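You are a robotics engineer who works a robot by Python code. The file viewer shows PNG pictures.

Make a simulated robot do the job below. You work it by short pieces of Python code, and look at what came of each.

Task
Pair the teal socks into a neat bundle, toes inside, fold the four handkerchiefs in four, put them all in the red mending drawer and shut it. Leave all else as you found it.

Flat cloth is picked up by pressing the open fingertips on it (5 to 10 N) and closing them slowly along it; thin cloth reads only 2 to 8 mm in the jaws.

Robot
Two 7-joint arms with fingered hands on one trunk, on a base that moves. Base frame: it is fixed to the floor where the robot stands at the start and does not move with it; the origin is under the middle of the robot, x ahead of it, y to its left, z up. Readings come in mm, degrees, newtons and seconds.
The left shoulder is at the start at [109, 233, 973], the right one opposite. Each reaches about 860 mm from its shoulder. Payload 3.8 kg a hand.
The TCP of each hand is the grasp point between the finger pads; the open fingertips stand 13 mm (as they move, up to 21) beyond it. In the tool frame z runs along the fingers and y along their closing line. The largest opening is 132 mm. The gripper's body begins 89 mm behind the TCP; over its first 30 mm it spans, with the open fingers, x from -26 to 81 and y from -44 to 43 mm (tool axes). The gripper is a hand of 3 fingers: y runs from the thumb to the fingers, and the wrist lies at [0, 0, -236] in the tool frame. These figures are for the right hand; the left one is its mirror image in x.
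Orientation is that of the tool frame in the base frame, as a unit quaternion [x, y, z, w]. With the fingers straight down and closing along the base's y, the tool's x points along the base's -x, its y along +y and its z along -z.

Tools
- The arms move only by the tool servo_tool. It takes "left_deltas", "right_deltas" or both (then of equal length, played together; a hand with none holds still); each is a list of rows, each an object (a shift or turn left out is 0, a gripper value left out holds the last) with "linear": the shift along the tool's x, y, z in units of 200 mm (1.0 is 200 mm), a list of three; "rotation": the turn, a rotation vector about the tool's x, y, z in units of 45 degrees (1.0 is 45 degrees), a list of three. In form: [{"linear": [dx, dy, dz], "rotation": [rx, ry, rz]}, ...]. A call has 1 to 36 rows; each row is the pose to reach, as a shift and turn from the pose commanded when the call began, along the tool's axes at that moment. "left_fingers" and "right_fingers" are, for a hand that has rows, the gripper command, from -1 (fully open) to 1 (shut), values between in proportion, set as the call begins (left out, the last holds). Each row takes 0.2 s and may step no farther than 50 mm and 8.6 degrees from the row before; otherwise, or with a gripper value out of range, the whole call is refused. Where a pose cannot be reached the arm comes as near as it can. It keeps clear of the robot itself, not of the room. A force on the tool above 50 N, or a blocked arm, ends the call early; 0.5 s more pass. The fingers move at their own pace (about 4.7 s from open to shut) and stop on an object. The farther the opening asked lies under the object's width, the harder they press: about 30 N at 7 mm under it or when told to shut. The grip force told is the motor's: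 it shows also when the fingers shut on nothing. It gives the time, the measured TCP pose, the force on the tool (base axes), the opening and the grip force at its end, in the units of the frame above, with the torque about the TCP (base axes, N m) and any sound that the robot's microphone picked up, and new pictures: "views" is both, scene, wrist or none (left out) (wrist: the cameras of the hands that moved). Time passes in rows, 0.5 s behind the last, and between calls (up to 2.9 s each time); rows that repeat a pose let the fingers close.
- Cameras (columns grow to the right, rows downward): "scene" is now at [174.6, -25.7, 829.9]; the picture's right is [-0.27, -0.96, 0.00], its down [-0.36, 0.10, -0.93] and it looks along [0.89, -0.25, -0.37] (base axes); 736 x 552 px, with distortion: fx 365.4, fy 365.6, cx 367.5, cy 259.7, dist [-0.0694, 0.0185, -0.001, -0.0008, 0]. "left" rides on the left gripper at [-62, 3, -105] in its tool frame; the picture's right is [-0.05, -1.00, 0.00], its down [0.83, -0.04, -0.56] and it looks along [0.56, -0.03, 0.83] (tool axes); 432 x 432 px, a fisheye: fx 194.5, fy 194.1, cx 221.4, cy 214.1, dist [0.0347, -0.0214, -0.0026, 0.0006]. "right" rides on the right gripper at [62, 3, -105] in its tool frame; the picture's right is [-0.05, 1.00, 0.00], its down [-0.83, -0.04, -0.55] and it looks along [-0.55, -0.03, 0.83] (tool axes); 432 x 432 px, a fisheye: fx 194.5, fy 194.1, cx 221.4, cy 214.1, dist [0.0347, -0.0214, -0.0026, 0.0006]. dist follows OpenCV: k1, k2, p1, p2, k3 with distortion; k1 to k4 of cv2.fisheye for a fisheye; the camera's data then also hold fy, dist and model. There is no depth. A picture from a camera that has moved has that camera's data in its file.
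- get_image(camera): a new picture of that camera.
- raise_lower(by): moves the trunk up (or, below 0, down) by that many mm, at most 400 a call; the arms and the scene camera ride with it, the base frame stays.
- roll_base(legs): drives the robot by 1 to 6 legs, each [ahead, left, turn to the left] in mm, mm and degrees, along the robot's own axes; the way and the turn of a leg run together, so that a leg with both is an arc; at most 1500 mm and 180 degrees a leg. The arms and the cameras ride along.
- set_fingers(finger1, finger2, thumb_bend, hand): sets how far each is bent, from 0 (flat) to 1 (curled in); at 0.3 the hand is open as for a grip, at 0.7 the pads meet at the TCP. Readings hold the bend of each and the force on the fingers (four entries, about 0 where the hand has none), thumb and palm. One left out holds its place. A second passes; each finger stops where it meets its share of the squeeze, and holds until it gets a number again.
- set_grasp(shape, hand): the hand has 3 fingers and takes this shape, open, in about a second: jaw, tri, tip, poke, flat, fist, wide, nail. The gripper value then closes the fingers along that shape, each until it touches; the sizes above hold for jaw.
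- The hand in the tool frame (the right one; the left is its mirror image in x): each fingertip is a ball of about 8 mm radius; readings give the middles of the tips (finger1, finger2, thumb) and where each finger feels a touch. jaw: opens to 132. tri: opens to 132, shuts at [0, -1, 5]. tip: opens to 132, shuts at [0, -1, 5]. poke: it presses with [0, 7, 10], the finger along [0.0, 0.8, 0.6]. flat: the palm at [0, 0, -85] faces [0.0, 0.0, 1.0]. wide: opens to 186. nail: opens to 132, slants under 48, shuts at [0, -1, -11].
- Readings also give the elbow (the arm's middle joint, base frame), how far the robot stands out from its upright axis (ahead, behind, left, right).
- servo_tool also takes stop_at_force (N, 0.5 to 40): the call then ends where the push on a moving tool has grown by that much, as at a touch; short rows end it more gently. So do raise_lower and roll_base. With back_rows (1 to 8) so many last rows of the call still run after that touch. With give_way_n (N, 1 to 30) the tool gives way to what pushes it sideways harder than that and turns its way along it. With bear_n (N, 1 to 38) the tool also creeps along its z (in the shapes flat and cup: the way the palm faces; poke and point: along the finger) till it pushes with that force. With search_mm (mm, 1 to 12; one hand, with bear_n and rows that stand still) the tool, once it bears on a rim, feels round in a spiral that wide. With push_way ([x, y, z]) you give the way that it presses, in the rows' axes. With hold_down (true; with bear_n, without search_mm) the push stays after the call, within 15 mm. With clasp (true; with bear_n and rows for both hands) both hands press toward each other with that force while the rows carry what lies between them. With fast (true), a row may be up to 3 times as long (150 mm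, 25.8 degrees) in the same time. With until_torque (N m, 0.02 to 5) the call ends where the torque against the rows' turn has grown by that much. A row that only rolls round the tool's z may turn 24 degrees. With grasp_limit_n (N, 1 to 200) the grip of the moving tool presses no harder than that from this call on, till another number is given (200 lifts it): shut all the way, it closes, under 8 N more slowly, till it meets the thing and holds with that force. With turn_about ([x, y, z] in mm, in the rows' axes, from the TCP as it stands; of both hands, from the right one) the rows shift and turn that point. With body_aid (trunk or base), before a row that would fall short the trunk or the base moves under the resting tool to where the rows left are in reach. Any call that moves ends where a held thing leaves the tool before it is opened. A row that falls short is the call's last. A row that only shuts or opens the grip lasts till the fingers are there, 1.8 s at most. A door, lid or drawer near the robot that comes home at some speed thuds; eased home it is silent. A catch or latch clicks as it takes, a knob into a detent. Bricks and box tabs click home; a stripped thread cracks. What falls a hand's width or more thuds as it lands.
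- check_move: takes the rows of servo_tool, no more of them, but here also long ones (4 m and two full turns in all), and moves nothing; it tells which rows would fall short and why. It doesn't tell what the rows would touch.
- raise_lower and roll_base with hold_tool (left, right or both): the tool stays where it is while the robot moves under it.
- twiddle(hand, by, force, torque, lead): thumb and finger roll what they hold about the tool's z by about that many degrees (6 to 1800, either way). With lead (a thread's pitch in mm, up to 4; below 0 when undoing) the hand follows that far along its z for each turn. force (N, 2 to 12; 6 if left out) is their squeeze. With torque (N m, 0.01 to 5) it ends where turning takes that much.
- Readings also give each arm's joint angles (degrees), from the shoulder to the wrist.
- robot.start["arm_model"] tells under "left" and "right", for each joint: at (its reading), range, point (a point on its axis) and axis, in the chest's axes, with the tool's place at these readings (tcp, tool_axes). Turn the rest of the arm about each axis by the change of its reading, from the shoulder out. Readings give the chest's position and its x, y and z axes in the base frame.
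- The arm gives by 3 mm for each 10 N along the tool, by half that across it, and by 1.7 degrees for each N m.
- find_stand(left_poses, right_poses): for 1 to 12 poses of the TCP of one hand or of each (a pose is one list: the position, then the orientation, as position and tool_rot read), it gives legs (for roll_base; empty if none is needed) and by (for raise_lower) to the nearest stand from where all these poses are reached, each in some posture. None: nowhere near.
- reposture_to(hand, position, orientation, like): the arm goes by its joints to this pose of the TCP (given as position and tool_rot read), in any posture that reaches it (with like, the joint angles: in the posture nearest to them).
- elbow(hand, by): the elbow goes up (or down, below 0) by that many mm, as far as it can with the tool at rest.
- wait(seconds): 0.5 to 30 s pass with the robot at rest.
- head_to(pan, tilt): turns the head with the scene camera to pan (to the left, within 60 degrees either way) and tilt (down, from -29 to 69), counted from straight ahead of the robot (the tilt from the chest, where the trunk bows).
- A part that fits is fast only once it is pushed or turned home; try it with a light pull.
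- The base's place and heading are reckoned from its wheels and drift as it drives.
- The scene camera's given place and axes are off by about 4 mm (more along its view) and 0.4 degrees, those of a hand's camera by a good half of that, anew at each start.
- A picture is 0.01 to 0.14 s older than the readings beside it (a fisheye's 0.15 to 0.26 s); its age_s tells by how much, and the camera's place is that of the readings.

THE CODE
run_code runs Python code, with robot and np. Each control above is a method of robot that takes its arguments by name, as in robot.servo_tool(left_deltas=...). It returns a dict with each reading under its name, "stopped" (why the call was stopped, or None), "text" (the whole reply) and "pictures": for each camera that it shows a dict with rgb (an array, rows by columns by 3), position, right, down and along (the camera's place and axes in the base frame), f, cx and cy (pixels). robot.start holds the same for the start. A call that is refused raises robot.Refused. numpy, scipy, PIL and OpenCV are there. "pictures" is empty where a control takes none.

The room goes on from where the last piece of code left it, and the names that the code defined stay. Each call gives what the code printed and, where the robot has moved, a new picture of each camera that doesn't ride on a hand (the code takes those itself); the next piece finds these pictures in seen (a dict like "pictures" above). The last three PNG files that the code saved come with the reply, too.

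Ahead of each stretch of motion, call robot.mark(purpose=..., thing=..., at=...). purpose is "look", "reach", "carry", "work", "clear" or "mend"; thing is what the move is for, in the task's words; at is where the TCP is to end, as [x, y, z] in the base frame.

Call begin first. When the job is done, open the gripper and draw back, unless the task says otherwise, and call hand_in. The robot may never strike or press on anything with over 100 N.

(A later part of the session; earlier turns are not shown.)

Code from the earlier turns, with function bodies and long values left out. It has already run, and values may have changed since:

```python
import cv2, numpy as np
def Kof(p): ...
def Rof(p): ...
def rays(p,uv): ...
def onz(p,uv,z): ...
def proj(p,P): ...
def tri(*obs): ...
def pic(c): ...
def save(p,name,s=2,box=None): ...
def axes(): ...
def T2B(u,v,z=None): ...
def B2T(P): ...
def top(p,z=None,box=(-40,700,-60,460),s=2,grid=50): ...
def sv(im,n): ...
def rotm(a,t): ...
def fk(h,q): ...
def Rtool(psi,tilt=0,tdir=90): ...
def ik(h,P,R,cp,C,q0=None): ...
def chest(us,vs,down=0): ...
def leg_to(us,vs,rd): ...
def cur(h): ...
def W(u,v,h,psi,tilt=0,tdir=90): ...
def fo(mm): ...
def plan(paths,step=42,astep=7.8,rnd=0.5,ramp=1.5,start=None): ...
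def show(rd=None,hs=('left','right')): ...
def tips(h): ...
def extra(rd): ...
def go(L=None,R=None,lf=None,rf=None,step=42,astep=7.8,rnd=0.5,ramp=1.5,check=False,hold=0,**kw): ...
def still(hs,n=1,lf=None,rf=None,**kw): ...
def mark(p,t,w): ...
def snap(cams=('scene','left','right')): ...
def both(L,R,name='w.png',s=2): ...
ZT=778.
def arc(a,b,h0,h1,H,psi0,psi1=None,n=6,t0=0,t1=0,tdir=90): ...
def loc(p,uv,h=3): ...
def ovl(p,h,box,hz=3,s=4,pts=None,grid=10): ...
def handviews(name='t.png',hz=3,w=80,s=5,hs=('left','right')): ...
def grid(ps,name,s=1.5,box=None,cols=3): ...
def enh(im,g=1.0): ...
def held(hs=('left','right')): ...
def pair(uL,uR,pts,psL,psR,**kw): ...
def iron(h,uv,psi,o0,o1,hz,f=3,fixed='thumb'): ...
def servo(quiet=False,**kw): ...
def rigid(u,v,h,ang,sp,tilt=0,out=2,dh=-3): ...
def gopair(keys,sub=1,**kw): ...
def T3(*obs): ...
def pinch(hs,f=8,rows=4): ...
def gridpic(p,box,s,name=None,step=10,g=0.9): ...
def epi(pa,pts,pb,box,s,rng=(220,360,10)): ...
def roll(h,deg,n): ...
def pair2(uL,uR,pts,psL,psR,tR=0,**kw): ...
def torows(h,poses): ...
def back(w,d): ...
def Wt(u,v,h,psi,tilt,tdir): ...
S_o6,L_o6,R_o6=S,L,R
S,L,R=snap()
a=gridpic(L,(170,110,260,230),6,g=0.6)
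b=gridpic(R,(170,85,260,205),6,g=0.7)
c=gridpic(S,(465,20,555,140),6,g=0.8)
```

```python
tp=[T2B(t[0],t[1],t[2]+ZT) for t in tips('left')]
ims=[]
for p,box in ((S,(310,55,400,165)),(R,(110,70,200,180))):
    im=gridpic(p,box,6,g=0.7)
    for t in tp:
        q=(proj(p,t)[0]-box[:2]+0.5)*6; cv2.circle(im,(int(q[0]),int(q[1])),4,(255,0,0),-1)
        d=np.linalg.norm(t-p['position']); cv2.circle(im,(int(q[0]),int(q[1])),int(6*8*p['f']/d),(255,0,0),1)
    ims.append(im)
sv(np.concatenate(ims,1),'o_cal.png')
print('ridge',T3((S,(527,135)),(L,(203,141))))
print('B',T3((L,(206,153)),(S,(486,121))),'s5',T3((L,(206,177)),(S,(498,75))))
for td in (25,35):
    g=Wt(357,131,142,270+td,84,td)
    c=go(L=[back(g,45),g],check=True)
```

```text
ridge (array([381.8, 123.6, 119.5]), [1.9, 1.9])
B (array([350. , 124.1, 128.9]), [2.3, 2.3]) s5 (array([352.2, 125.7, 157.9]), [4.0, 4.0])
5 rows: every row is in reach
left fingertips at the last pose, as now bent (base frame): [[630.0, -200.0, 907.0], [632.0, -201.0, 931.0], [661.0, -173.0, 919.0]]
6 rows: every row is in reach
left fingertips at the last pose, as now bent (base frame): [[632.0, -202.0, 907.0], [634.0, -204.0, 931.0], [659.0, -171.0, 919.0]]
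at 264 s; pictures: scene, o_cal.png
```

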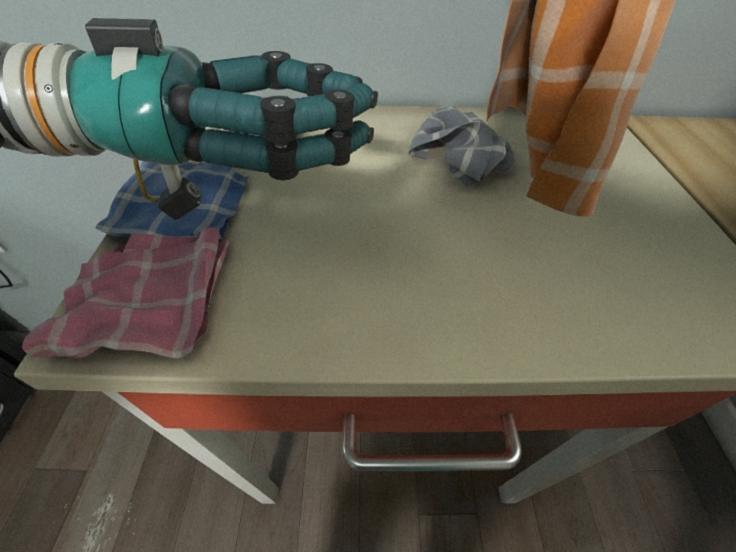

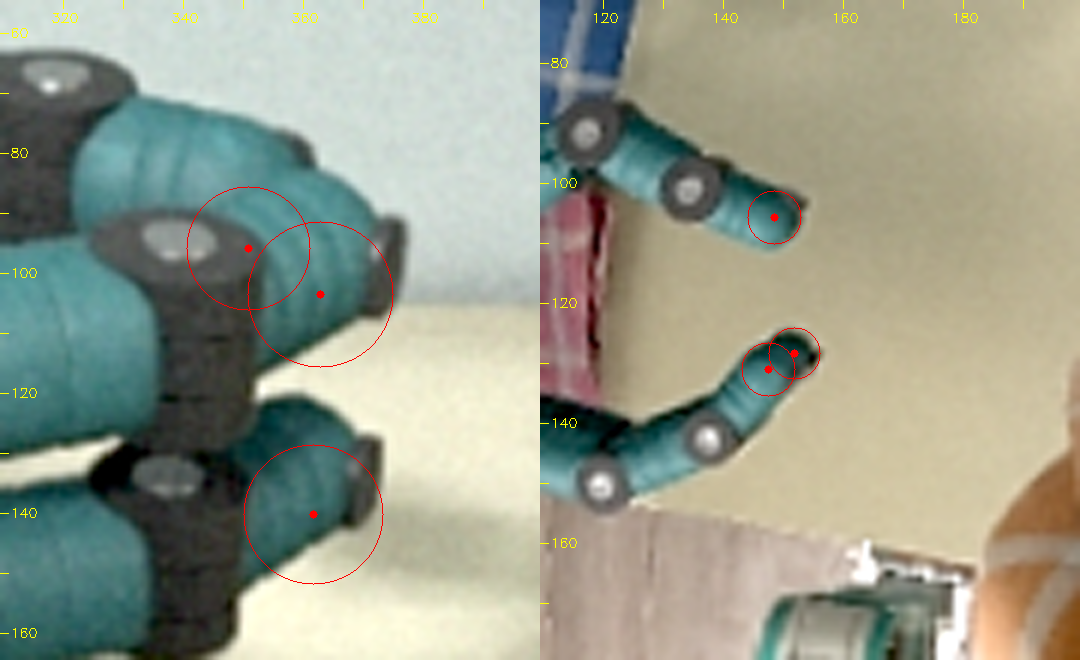

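```python
print('B',T3((L,(206,153)),(S,(488.5,128))),T3((L,(206,153)),(S,(488.5,128)),(R,(199,130))))
g=Wt(358,133,141,305,84,35)
Lw=[back(g,42)]
mark('reach','orange handkerchief',g)
go(L=Lw,step=26)
S,L,R=snap()
a=gridpic(L,(170,110,290,250),5,g=0.6); b=gridpic(R,(150,85,270,225),5,g=0.7); c=gridpic(S,(440,20,560,160),5,g=0.8)
sv(np.concatenate([a,b,c],1),'o_z8.png')
print(np.round(tips('left'),1))
```

```text
B (array([351.7, 123. , 127. ]), [0.2, 0.2]) (array([347.7, 118.7, 128.2]), [4.3, 2.6, 4.2])
l uvh [319.  106.2 145.2] psi 305 tilt 84 open 25.2 grip 0.0 F [2.2, 1.0, 0.3] q [8, 12, -26, 121, -132, 36, 56]
  t 265.0 stopped None chest z 1177.4
[[333.9  92.2 132.9]
 [334.8  92.8 157.3]
 [310.1 125.6 144.4]]
at 265 s; pictures: scene, o_z8.png
```

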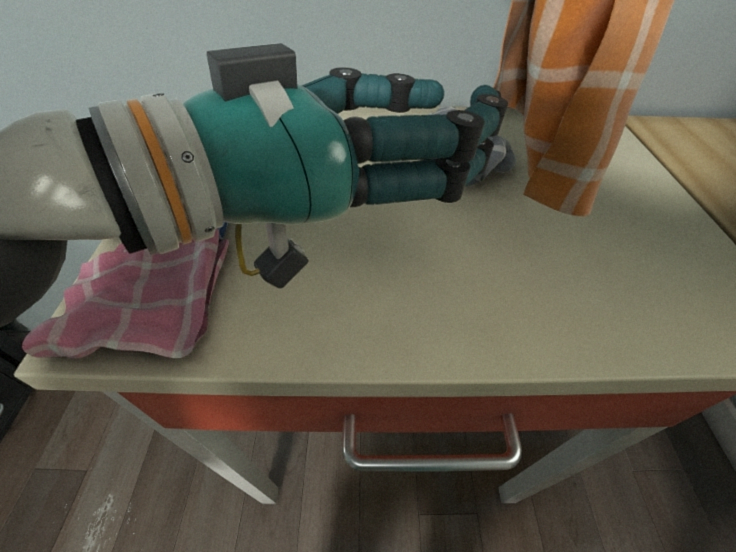

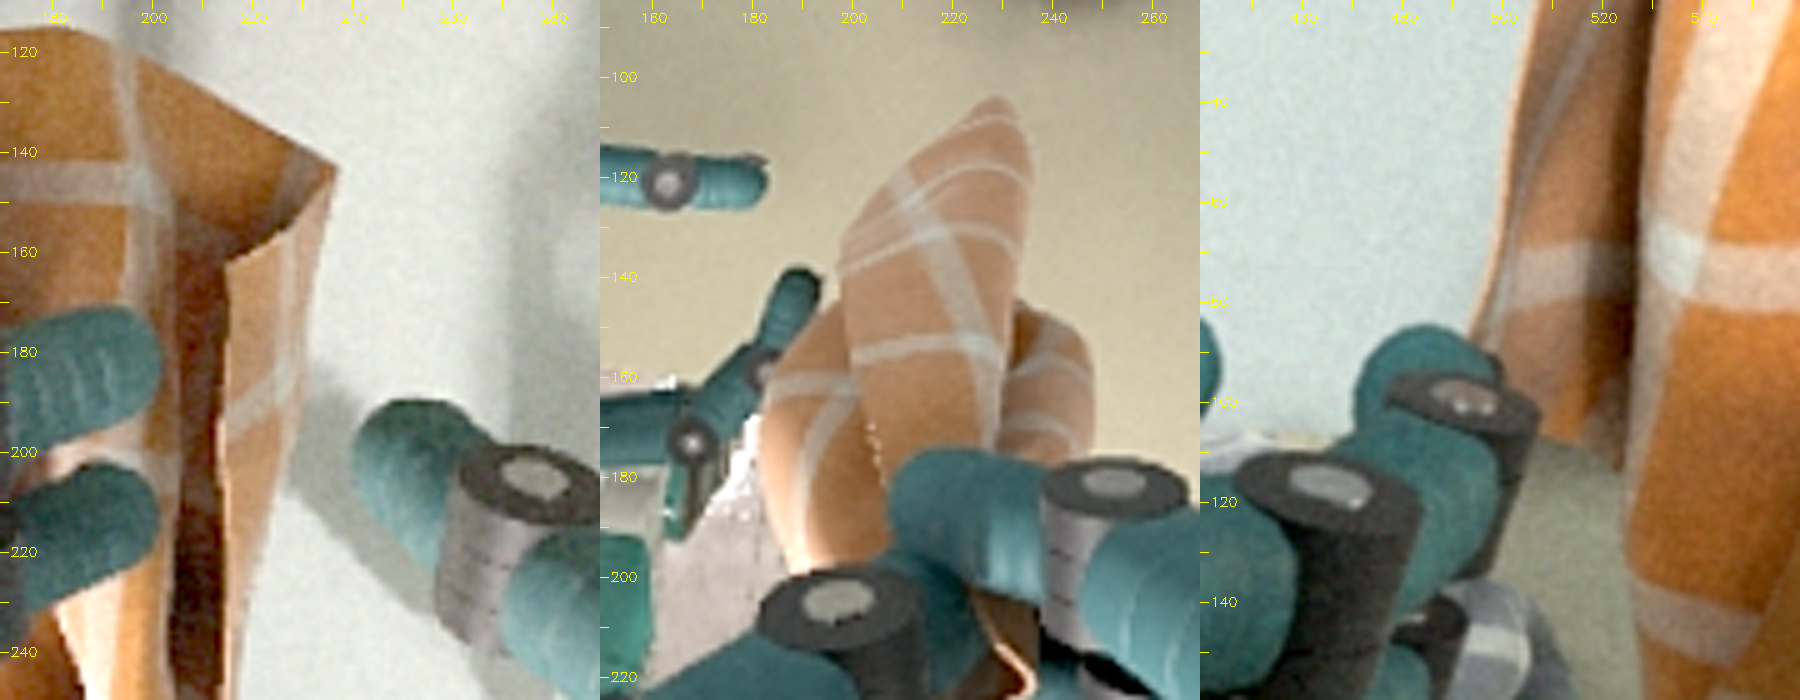

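```python
print('B',T3((L_o6,(205.5,153)),(L,(214.5,162.5))),T3((L,(214.5,162.5)),(R,(199,131))))
print('stripe bottom',T3((L_o6,(220,149)),(L,(226.5,155))),T3((L,(226.5,155)),(R,(209,119))))
print('edge s5',T3((L_o6,(205.5,176)),(L,(214,195))),'cross',T3((L_o6,(220.5,172)),(L,(227,185))))
print('ridge',T3((L_o6,(203,141)),(L,(197,147))))
```

```text
B (array([352.1, 122.5, 127.6]), [0.3, 0.3]) (array([344.4, 114.6, 125.7]), [2.1, 2.1])
stripe bottom (array([359.7, 139.3, 124.2]), [0.3, 0.3]) (array([357.2, 136.9, 123.7]), [0.3, 0.3])
edge s5 (array([351.1, 122.8, 153.6]), [1.0, 1.0]) cross (array([358.2, 140.8, 150.6]), [0.4, 0.4])
ridge (array([379.9, 122.2, 118.7]), [1.0, 1.0])
at 265 s; pictures: none, as the robot has not moved
```

```python
g=Wt(361.5,136,141,308,84,38)
mark('reach','orange handkerchief',g)
go(L=[g],step=14,quiet=True)
L1=pic('left')
mark('work','orange handkerchief',g)
still(['left'],1,lf=0)
S,L,R=snap()
a=gridpic(L1,(160,120,290,270),4,g=0.6); a2=gridpic(L,(160,120,290,270),4,g=0.6); b=gridpic(R,(150,85,280,235),4,g=0.7)
sv(np.concatenate([a,a2,b],1),'o_z9.png')
```

```text
l uvh [357.8 133.  141.7] psi 308 tilt 84 open 0.0 grip 29.7 F [2.7, 1.1, 1.1] q [11, 2, -27, 114, -141, 36, 57]
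  t 269.0 stopped None chest z 1177.4
at 269 s; pictures: scene, o_z9.png
```

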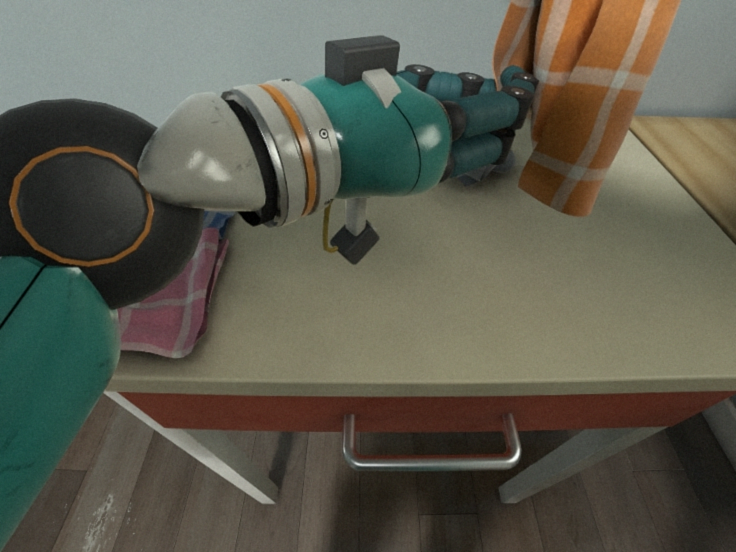

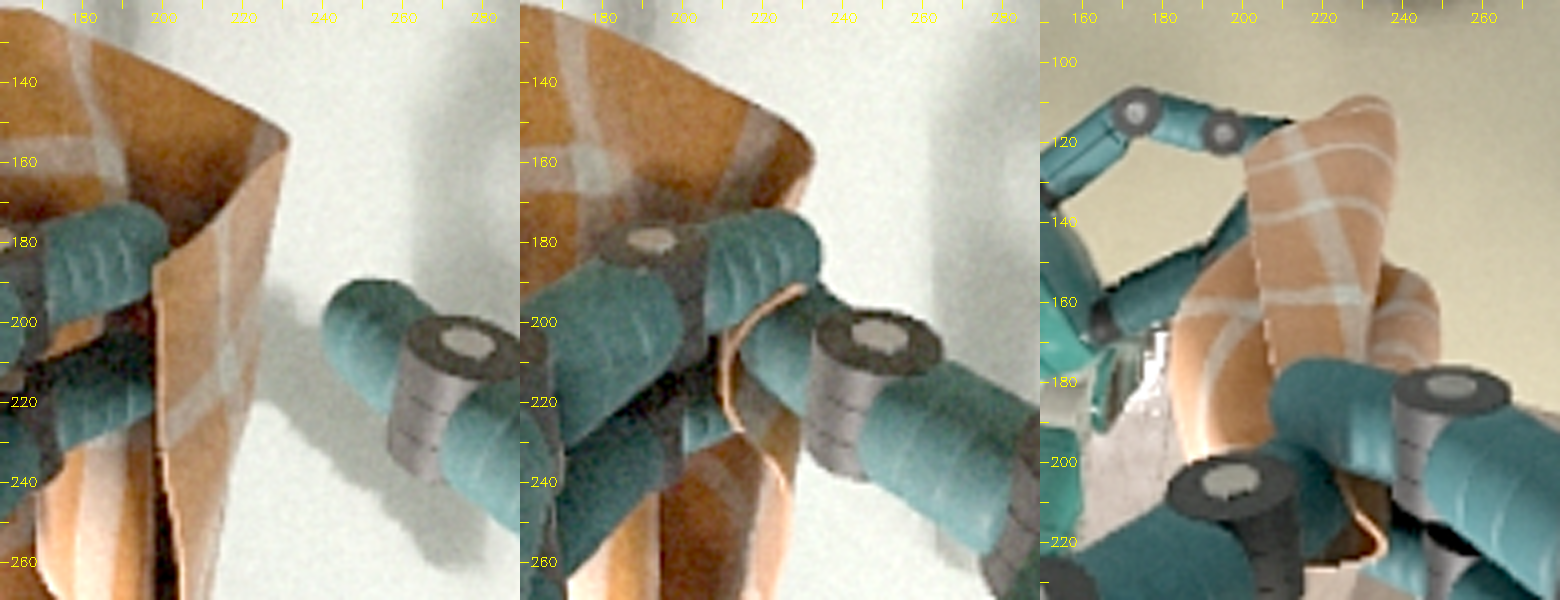

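```python
Lw=[];Rw=[]
for th,pr in ((15,(388,115,350)),(35,(393,115,345)),(55,(398,115,330)),(75,(402,115,303)),(90,(404,115,278))):
    k=th/90; d=206; s,c_=np.sin(np.radians(th)),np.cos(np.radians(th))
    dv=18*(1-k)
    Lw.append(Wt(pr[0]-d*s,pr[1]+dv,pr[2]-d*c_-2*k,308-38*min(1,k*1.3),84-82*k,38*(1-min(1,k*1.3))))
    Rw.append(Wt(*pr,377+73*min(1,k*1.2),48*k,180))
c=go(L=Lw,R=Rw,step=30,check=True)
if 'every row is in reach' in c['text']:
    mark('work','orange handkerchief',Lw[-1])
    go(L=Lw,R=Rw,step=30); held()
    S,L,R=snap(); both(L,R,'o_both10.png')
```

```text
14 rows: every row is in reach
left fingertips at the last pose, as now bent (base frame): [[585.0, -27.0, 1053.0], [588.0, -51.0, 1053.0], [589.0, -38.0, 1057.0]]
right fingertips at the last pose, as now bent (base frame): [[641.0, -232.0, 1067.0], [651.0, -243.0, 1047.0], [642.0, -239.0, 1057.0]]
l uvh [196.9 114.1 280.7] psi 270 tilt 2 open 0.0 grip 29.7 F [0.8, 0.1, -0.5] q [86, 40, -45, 104, -89, 113, 80]
r uvh [407.7 115.2 282.2] psi 90 tilt 48 open 0.0 grip 29.7 F [-0.4, 1.1, 1.0] q [74, 82, -58, 112, -48, 56, -144]
  t 275.8 stopped None chest z 1177.7
at 276 s; pictures: scene, o_both10.png
```

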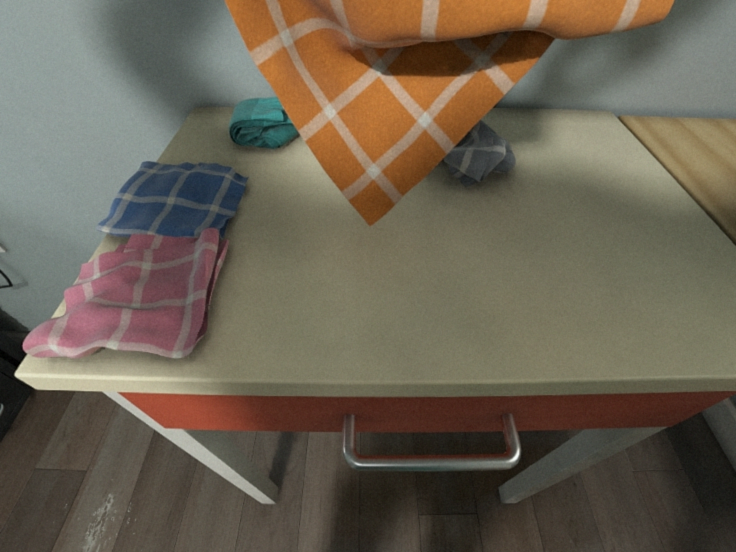

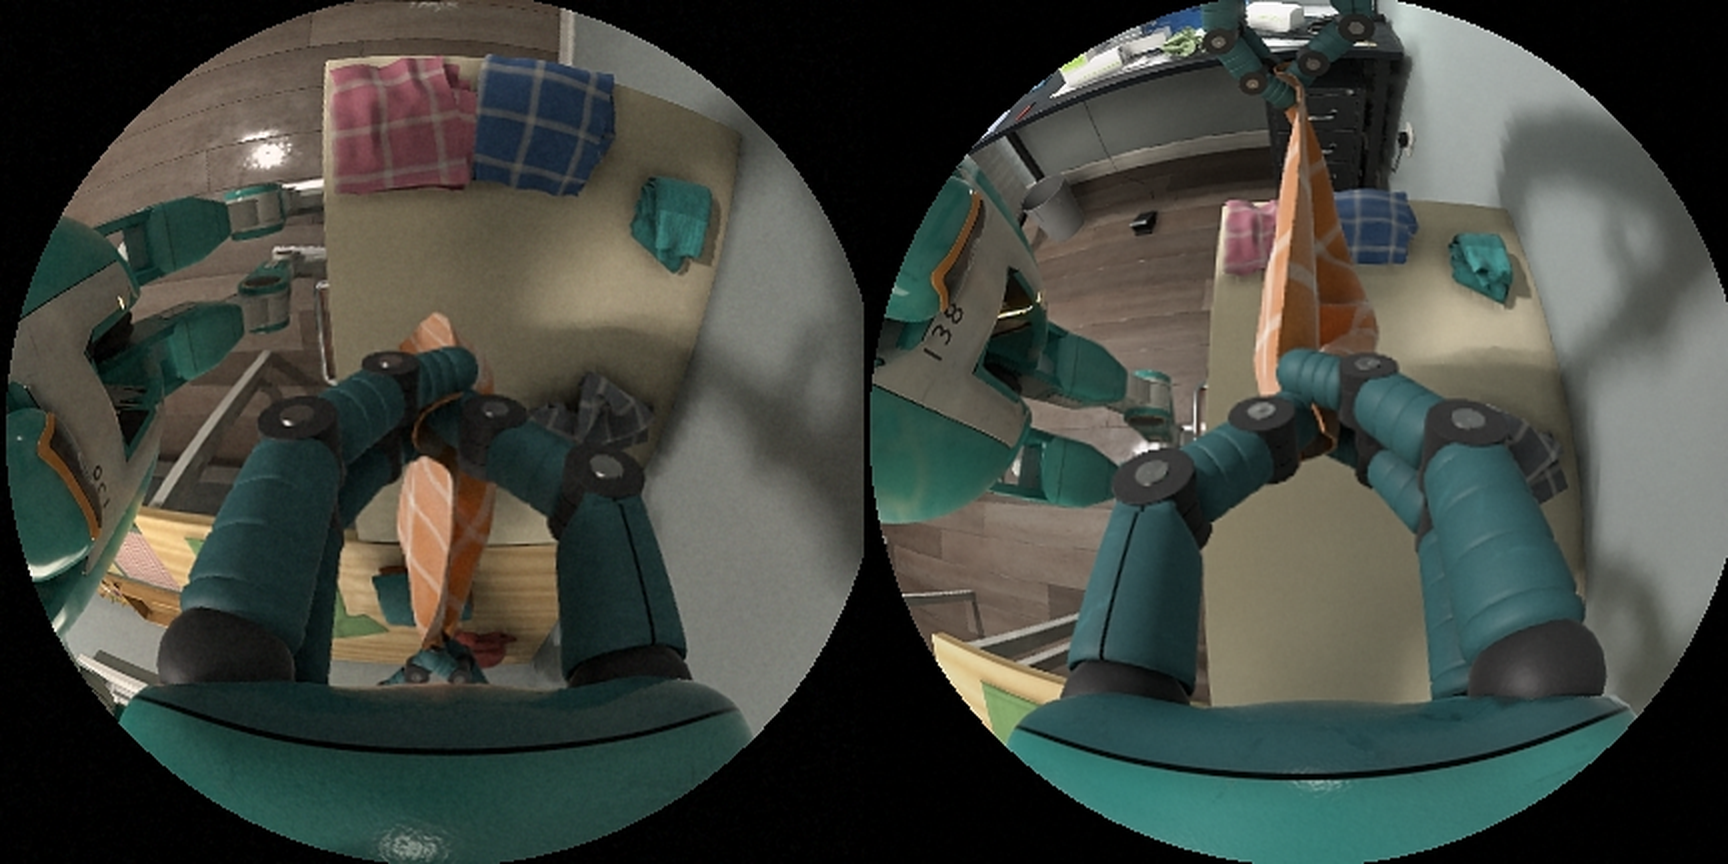

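```python
Lw=[Wt(250,115,352,270,4,0)]; Rw=[Wt(385,115,215,450,62,180)]
c=go(L=Lw,R=Rw,step=34,check=True)
if 'every row is in reach' in c['text']:
    mark('mend','orange handkerchief',Rw[-1])
    go(L=Lw,R=Rw,step=34); held()
    S,L,R=snap(); both(L,R,'o_both11.png'); gridpic(S,(300,0,700,300),3,'o_s11.png')
```

```text
5 rows: every row is in reach
left fingertips at the last pose, as now bent (base frame): [[601.0, -78.0, 1130.0], [602.0, -103.0, 1130.0], [604.0, -89.0, 1133.0]]
right fingertips at the last pose, as now bent (base frame): [[635.0, -216.0, 1004.0], [645.0, -223.0, 982.0], [638.0, -221.0, 994.0]]
l uvh [250.6 115.5 355.9] psi 270 tilt 4 open 0.0 grip 29.8 F [0.4, 0.4, -1.3] q [106, 41, -58, 94, -75, 103, 80]
r uvh [389.3 115.5 217.5] psi 90 tilt 62 open 0.0 grip 30.2 F [0.1, 1.6, 1.5] q [58, 77, -55, 109, -38, 47, -164]
  t 278.1 stopped None chest z 1177.2
at 278 s; pictures: scene, o_both11.png, o_s11.png
```

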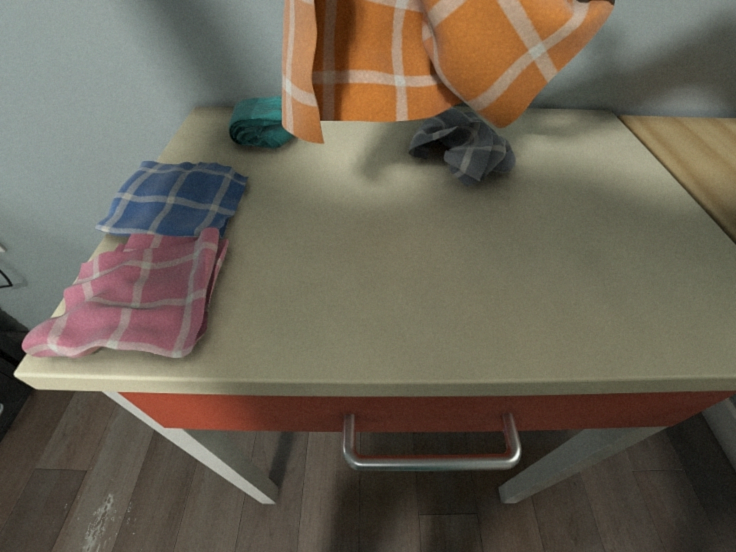

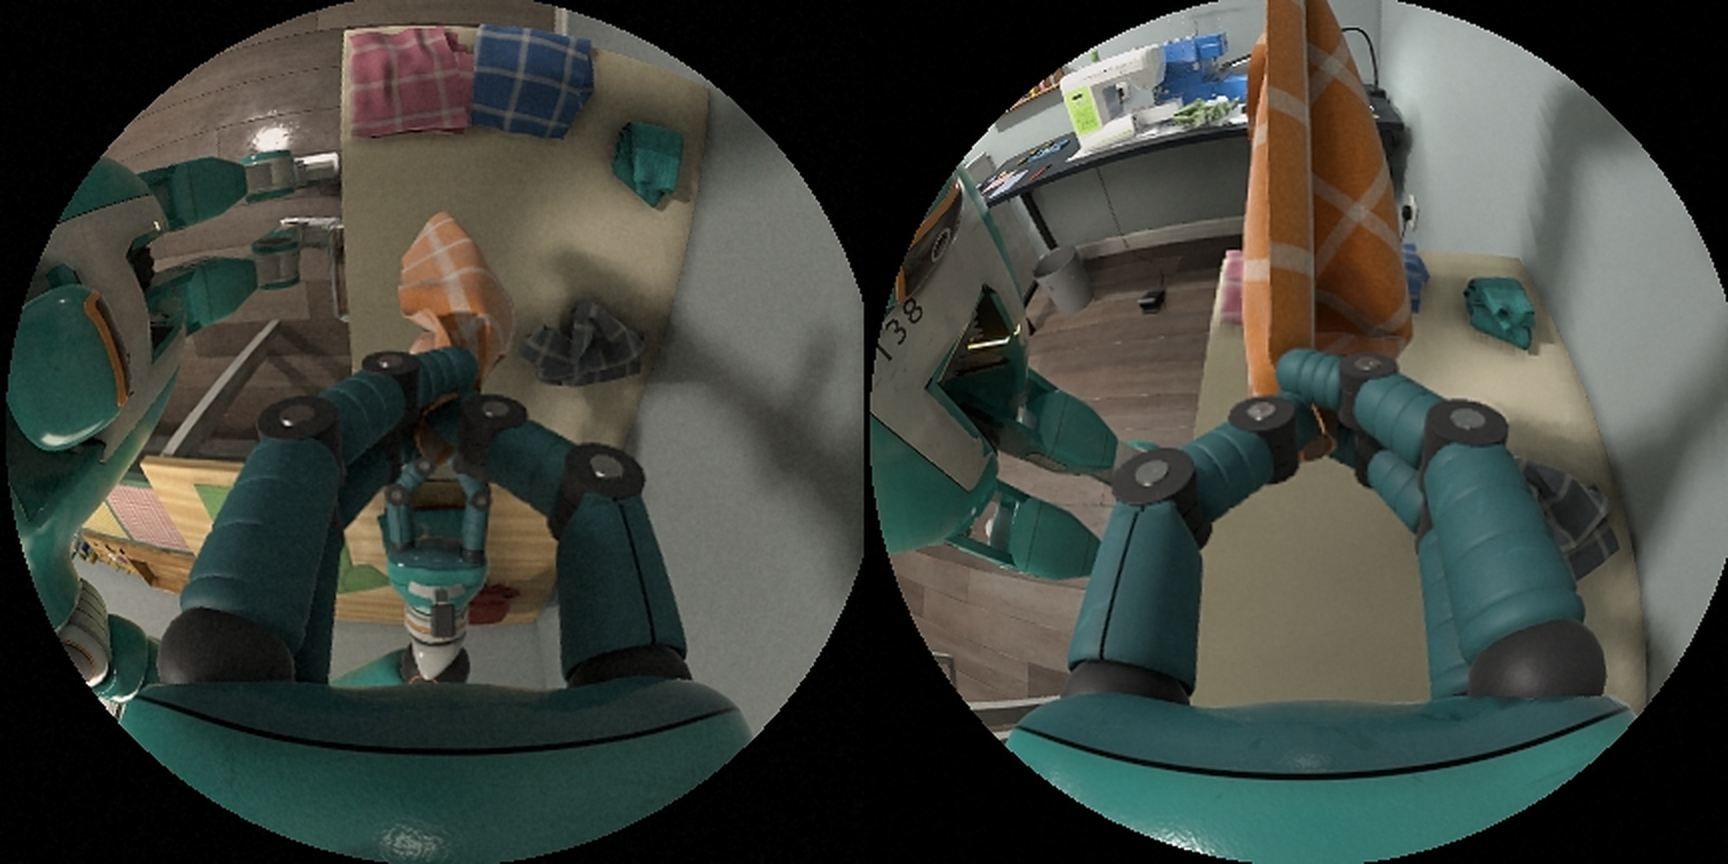

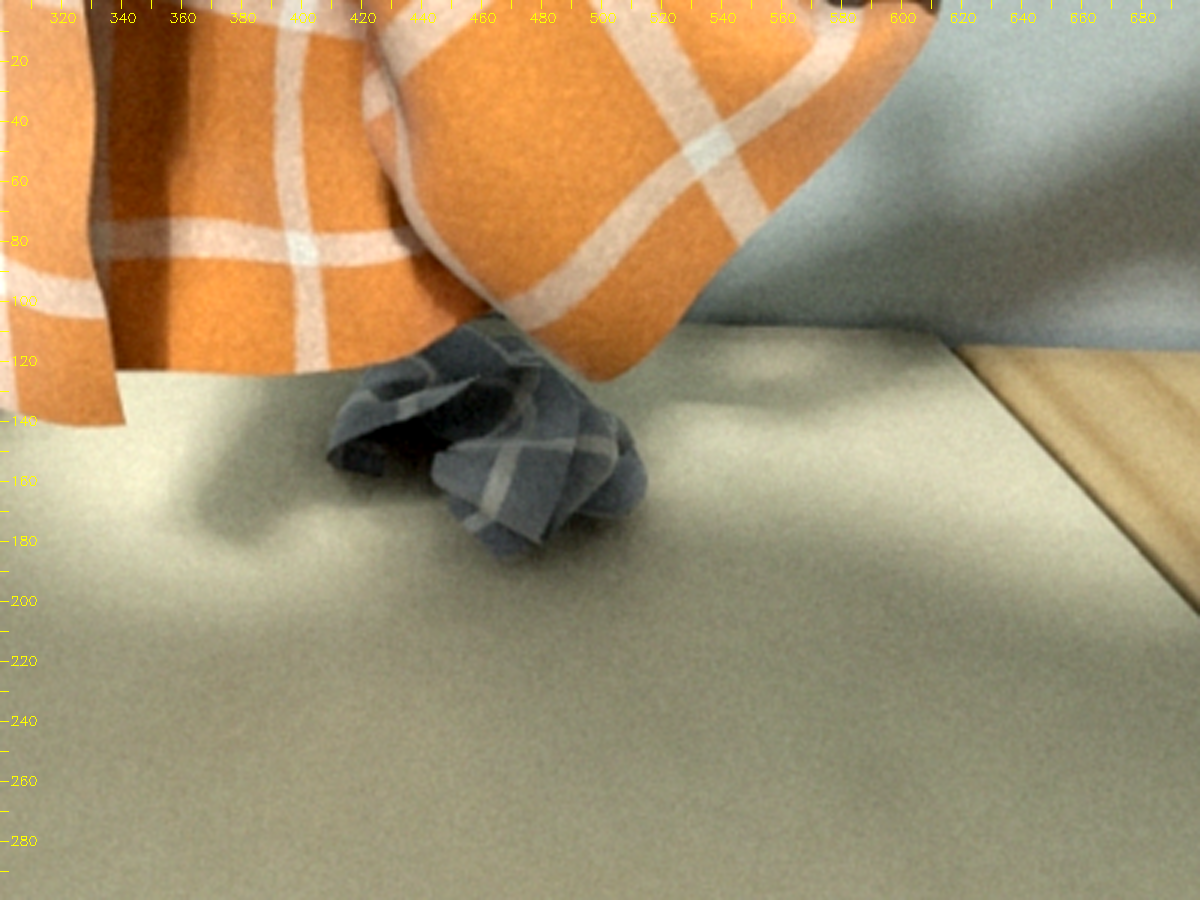

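```python
Rw=[Wt(393,115,216,450,62,180),Wt(425,115,205,400,66,180),Wt(435,115,185,335,70,180),Wt(420,115,165,270,72,180)]
c=go(R=Rw,step=[2,26,30,30],astep=16,check=True)
if 'every row is in reach' in c['text']:
    mark('mend','orange handkerchief',Rw[-1])
    go(R=Rw,step=[2,26,30,30],astep=16,rf=25,fast=True); held(['left'])
    S,L,R=snap(); both(L,R,'o_both12.png'); gridpic(S,(200,0,600,330),3,'o_s12.png')
```

```text
17 rows: every row is in reach
right fingertips at the last pose, as now bent (base frame): [[651.0, -258.0, 932.0], [642.0, -250.0, 954.0], [649.0, -255.0, 943.0]]
r uvh [425.8 114.8 166.1] psi 270 tilt 72 open 26.1 grip 0.1 F [0.4, 1.5, 1.0] q [68, 78, -86, 100, -2, 49, -26]
  t 283.2 stopped None chest z 1177.3
at 284 s; pictures: scene, o_both12.png, o_s12.png
```

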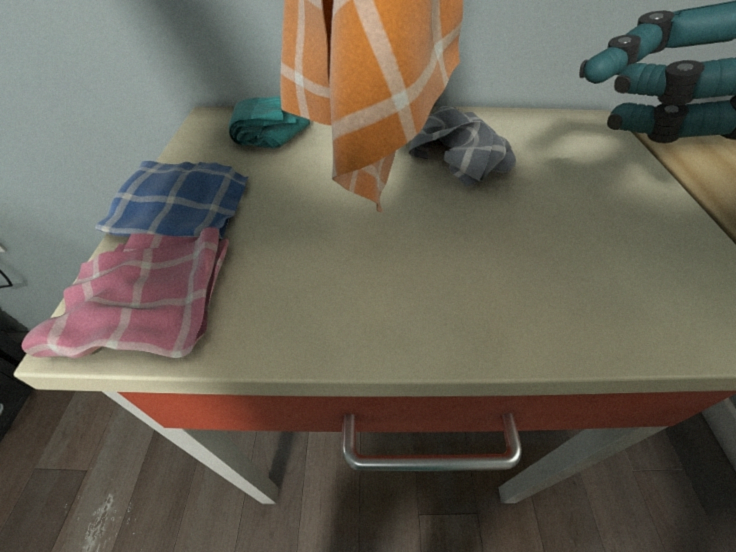

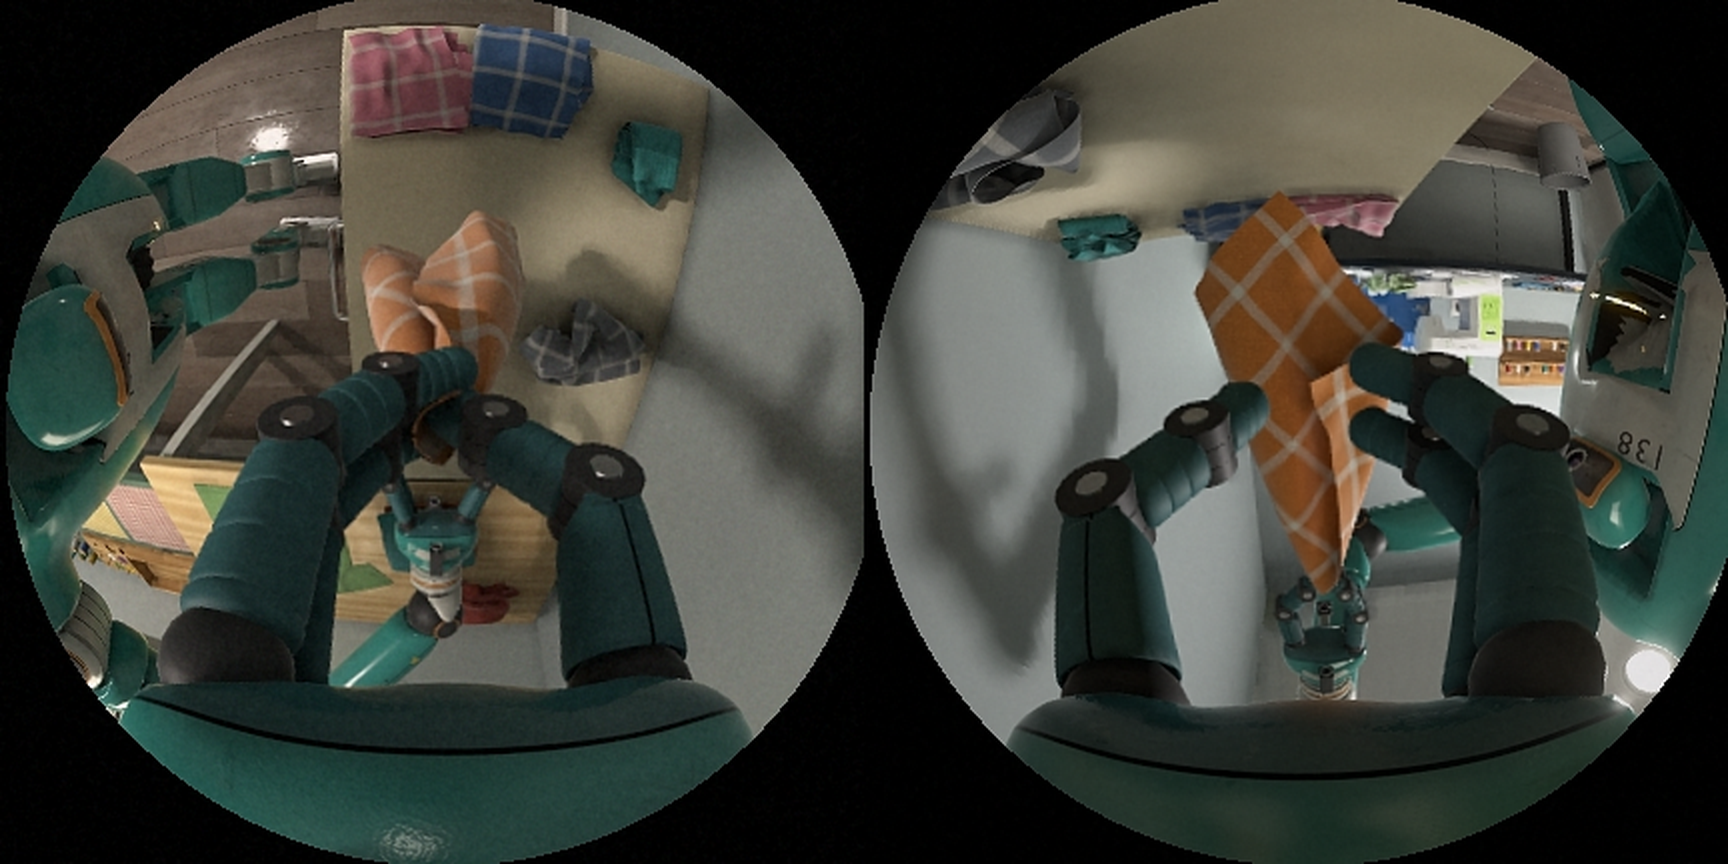

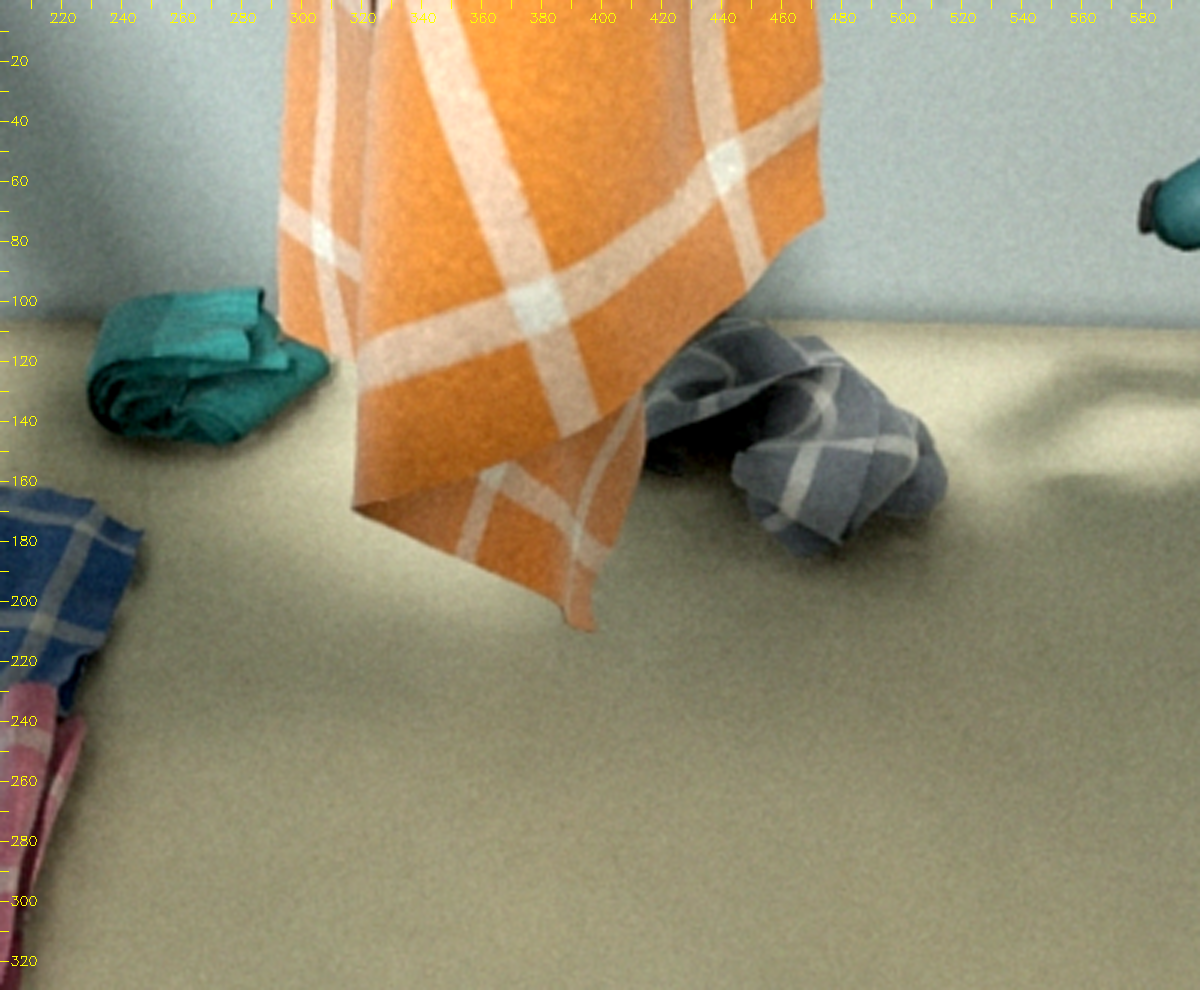

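```python
S,L,R=snap()
a=gridpic(R,(190,150,280,260),7,g=0.8); c=gridpic(S,(400,10,510,120),7,g=0.9)
sv(np.concatenate([a,c],1),'o_z13.png')
tp=[T2B(t[0],t[1],t[2]+ZT) for t in tips('right')]
box=(565,30,675,140); im=gridpic(S,box,6,g=0.7)
for t in tp:
    q=(proj(S,t)[0]-box[:2]+0.5)*6; d=np.linalg.norm(t-S['position']); cv2.circle(im,(int(q[0]),int(q[1])),int(6*8*S['f']/d),(255,0,0),1)
sv(im,'o_cal2.png')
```

```text
at 286 s; pictures: o_z13.png, o_cal2.png
```

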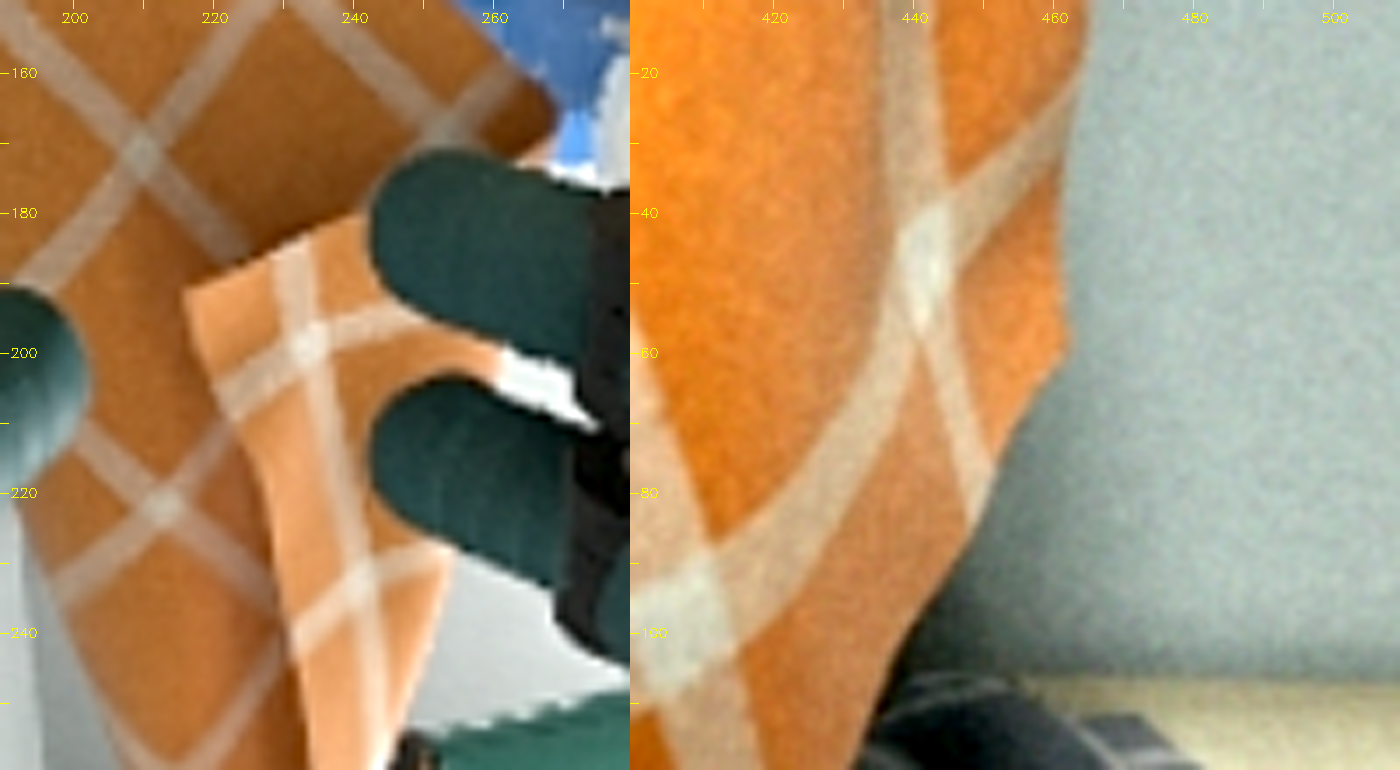

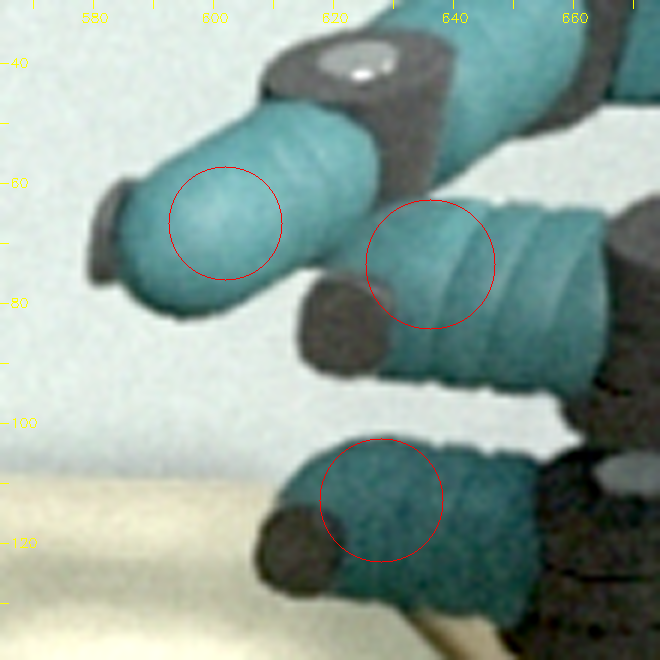

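```python
ims=[];ims2=[];PP=[]
for i in range(6):
    p=pic('scene'); q=pic('right'); PP.append((p,q))
    ims.append(gridpic(p,(410,10,490,120),3)); ims2.append(gridpic(q,(190,150,270,260),3))
sv(np.concatenate([np.concatenate(ims,1),np.concatenate(ims2,1)],0),'o_sway.png')
```

```text
at 286 s; pictures: o_sway.png
```

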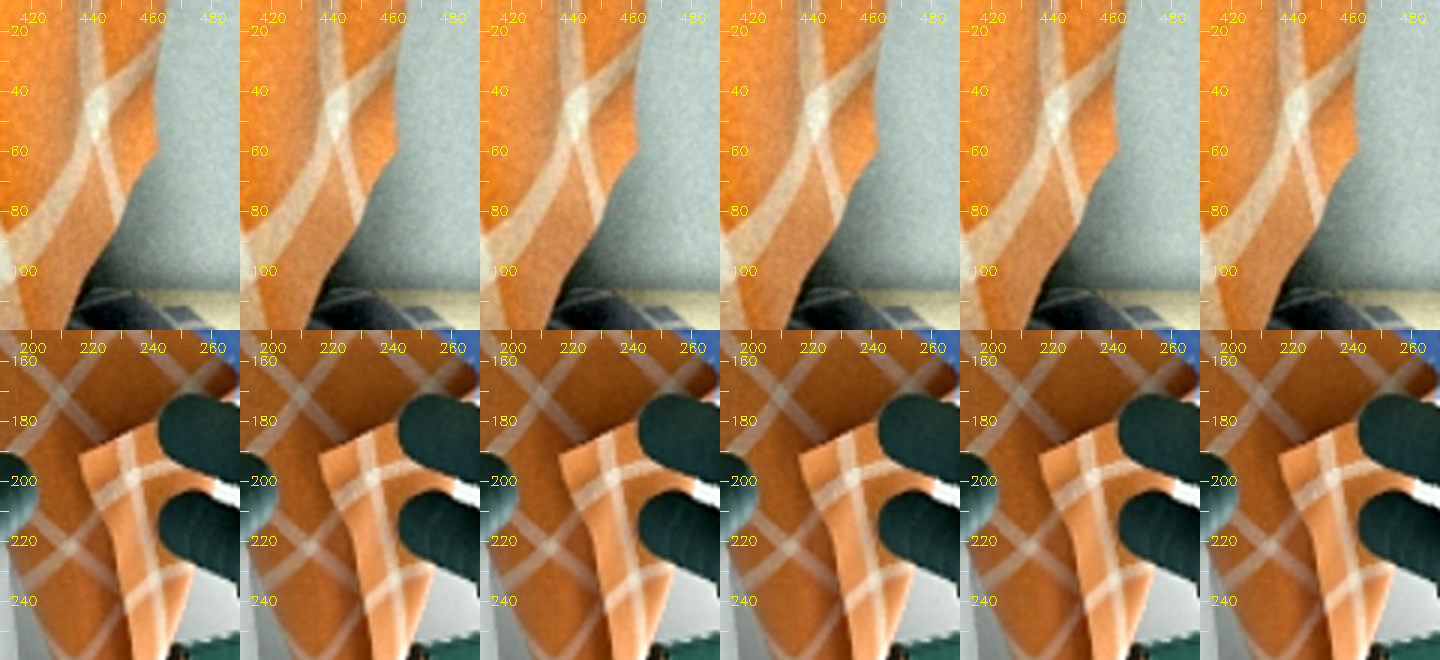

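```python
S_o13,R_o13=S,R
d=np.array([5,-3])
for n,s_,r_ in (('A',(461.5,59),(216,191)),('cross',(441.5,47),(233.5,198)),('edge1 stripe',(450,80),(231,184.5)),('edge2 stripe',(462,27),(222,207)),('cross b',(405,99),(258,193))):
    print(n,T3((S,s_),(R,r_)),T3((S,np.array(s_)+d),(R,r_)))
```

```text
A (array([324.5, 122.4, 172.9]), [0.9, 0.9]) (array([327.2, 122.6, 173.5]), [0.2, 0.2])
cross (array([307.5, 102. , 185.5]), [0.5, 0.5]) (array([309.9, 102.4, 186. ]), [0.4, 0.4])
edge1 stripe (array([315.4, 104.7, 167.3]), [0.9, 0.9]) (array([318.1, 105.1, 167.8]), [0.0, 0.0])
edge2 stripe (array([320.5, 116.4, 192.5]), [1.3, 1.3]) (array([322.8, 116.6, 192.9]), [0.3, 0.3])
cross b (array([286. ,  65.4, 178.9]), [6.1, 6.1]) (array([288.4,  66.1, 179.2]), [5.3, 5.3])
at 286 s; pictures: none, as the robot has not moved
```

```python
g=Wt(278,102.5,184,283,74,193)
Lw=[Wt(246,160,352,220,4,-50)]; Rw=[back(g,62)]
c=go(L=Lw,R=Rw,astep=6,check=True)
if 'every row is in reach' in c['text']:
    mark('reach','orange handkerchief',g)
    go(L=Lw,R=Rw,astep=6); held(['left'])
```

```text
10 rows: every row is in reach
left fingertips at the last pose, as now bent (base frame): [[652.0, -64.0, 1130.0], [634.0, -80.0, 1130.0], [646.0, -74.0, 1133.0]]
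right fingertips at the last pose, as now bent (base frame): [[610.0, -184.0, 968.0], [607.0, -178.0, 991.0], [646.0, -162.0, 980.0]]
l uvh [244.9 160.  356.9] psi 220 tilt 4 open 0.0 grip 29.9 F [0.2, 0.1, -0.6] q [111, 39, -66, 80, -72, 103, 19]
r uvh [340.3 117.3 202.4] psi 283 tilt 74 open 26.1 grip 0.1 F [0.0, 1.2, 0.7] q [77, 67, -86, 95, -6, 54, -18]
  t 288.2 stopped None chest z 1177.0
at 288 s; pictures: scene
```

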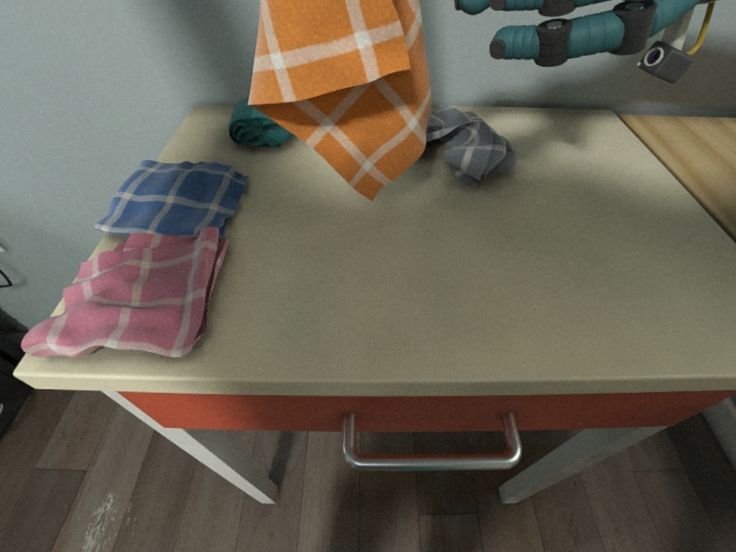

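```python
S,L,R=snap()
a=gridpic(R,(170,140,280,260),6,g=0.8); c=gridpic(S,(370,0,500,120),6,g=0.9)
sv(np.concatenate([a,c],1),'o_z14.png')
print(np.round(tips('right'),1))
```

```text
[[343.5  97.2 189.8]
 [337.1  95.4 213.1]
 [332.5 138.2 200.9]]
at 289 s; pictures: o_z14.png
```

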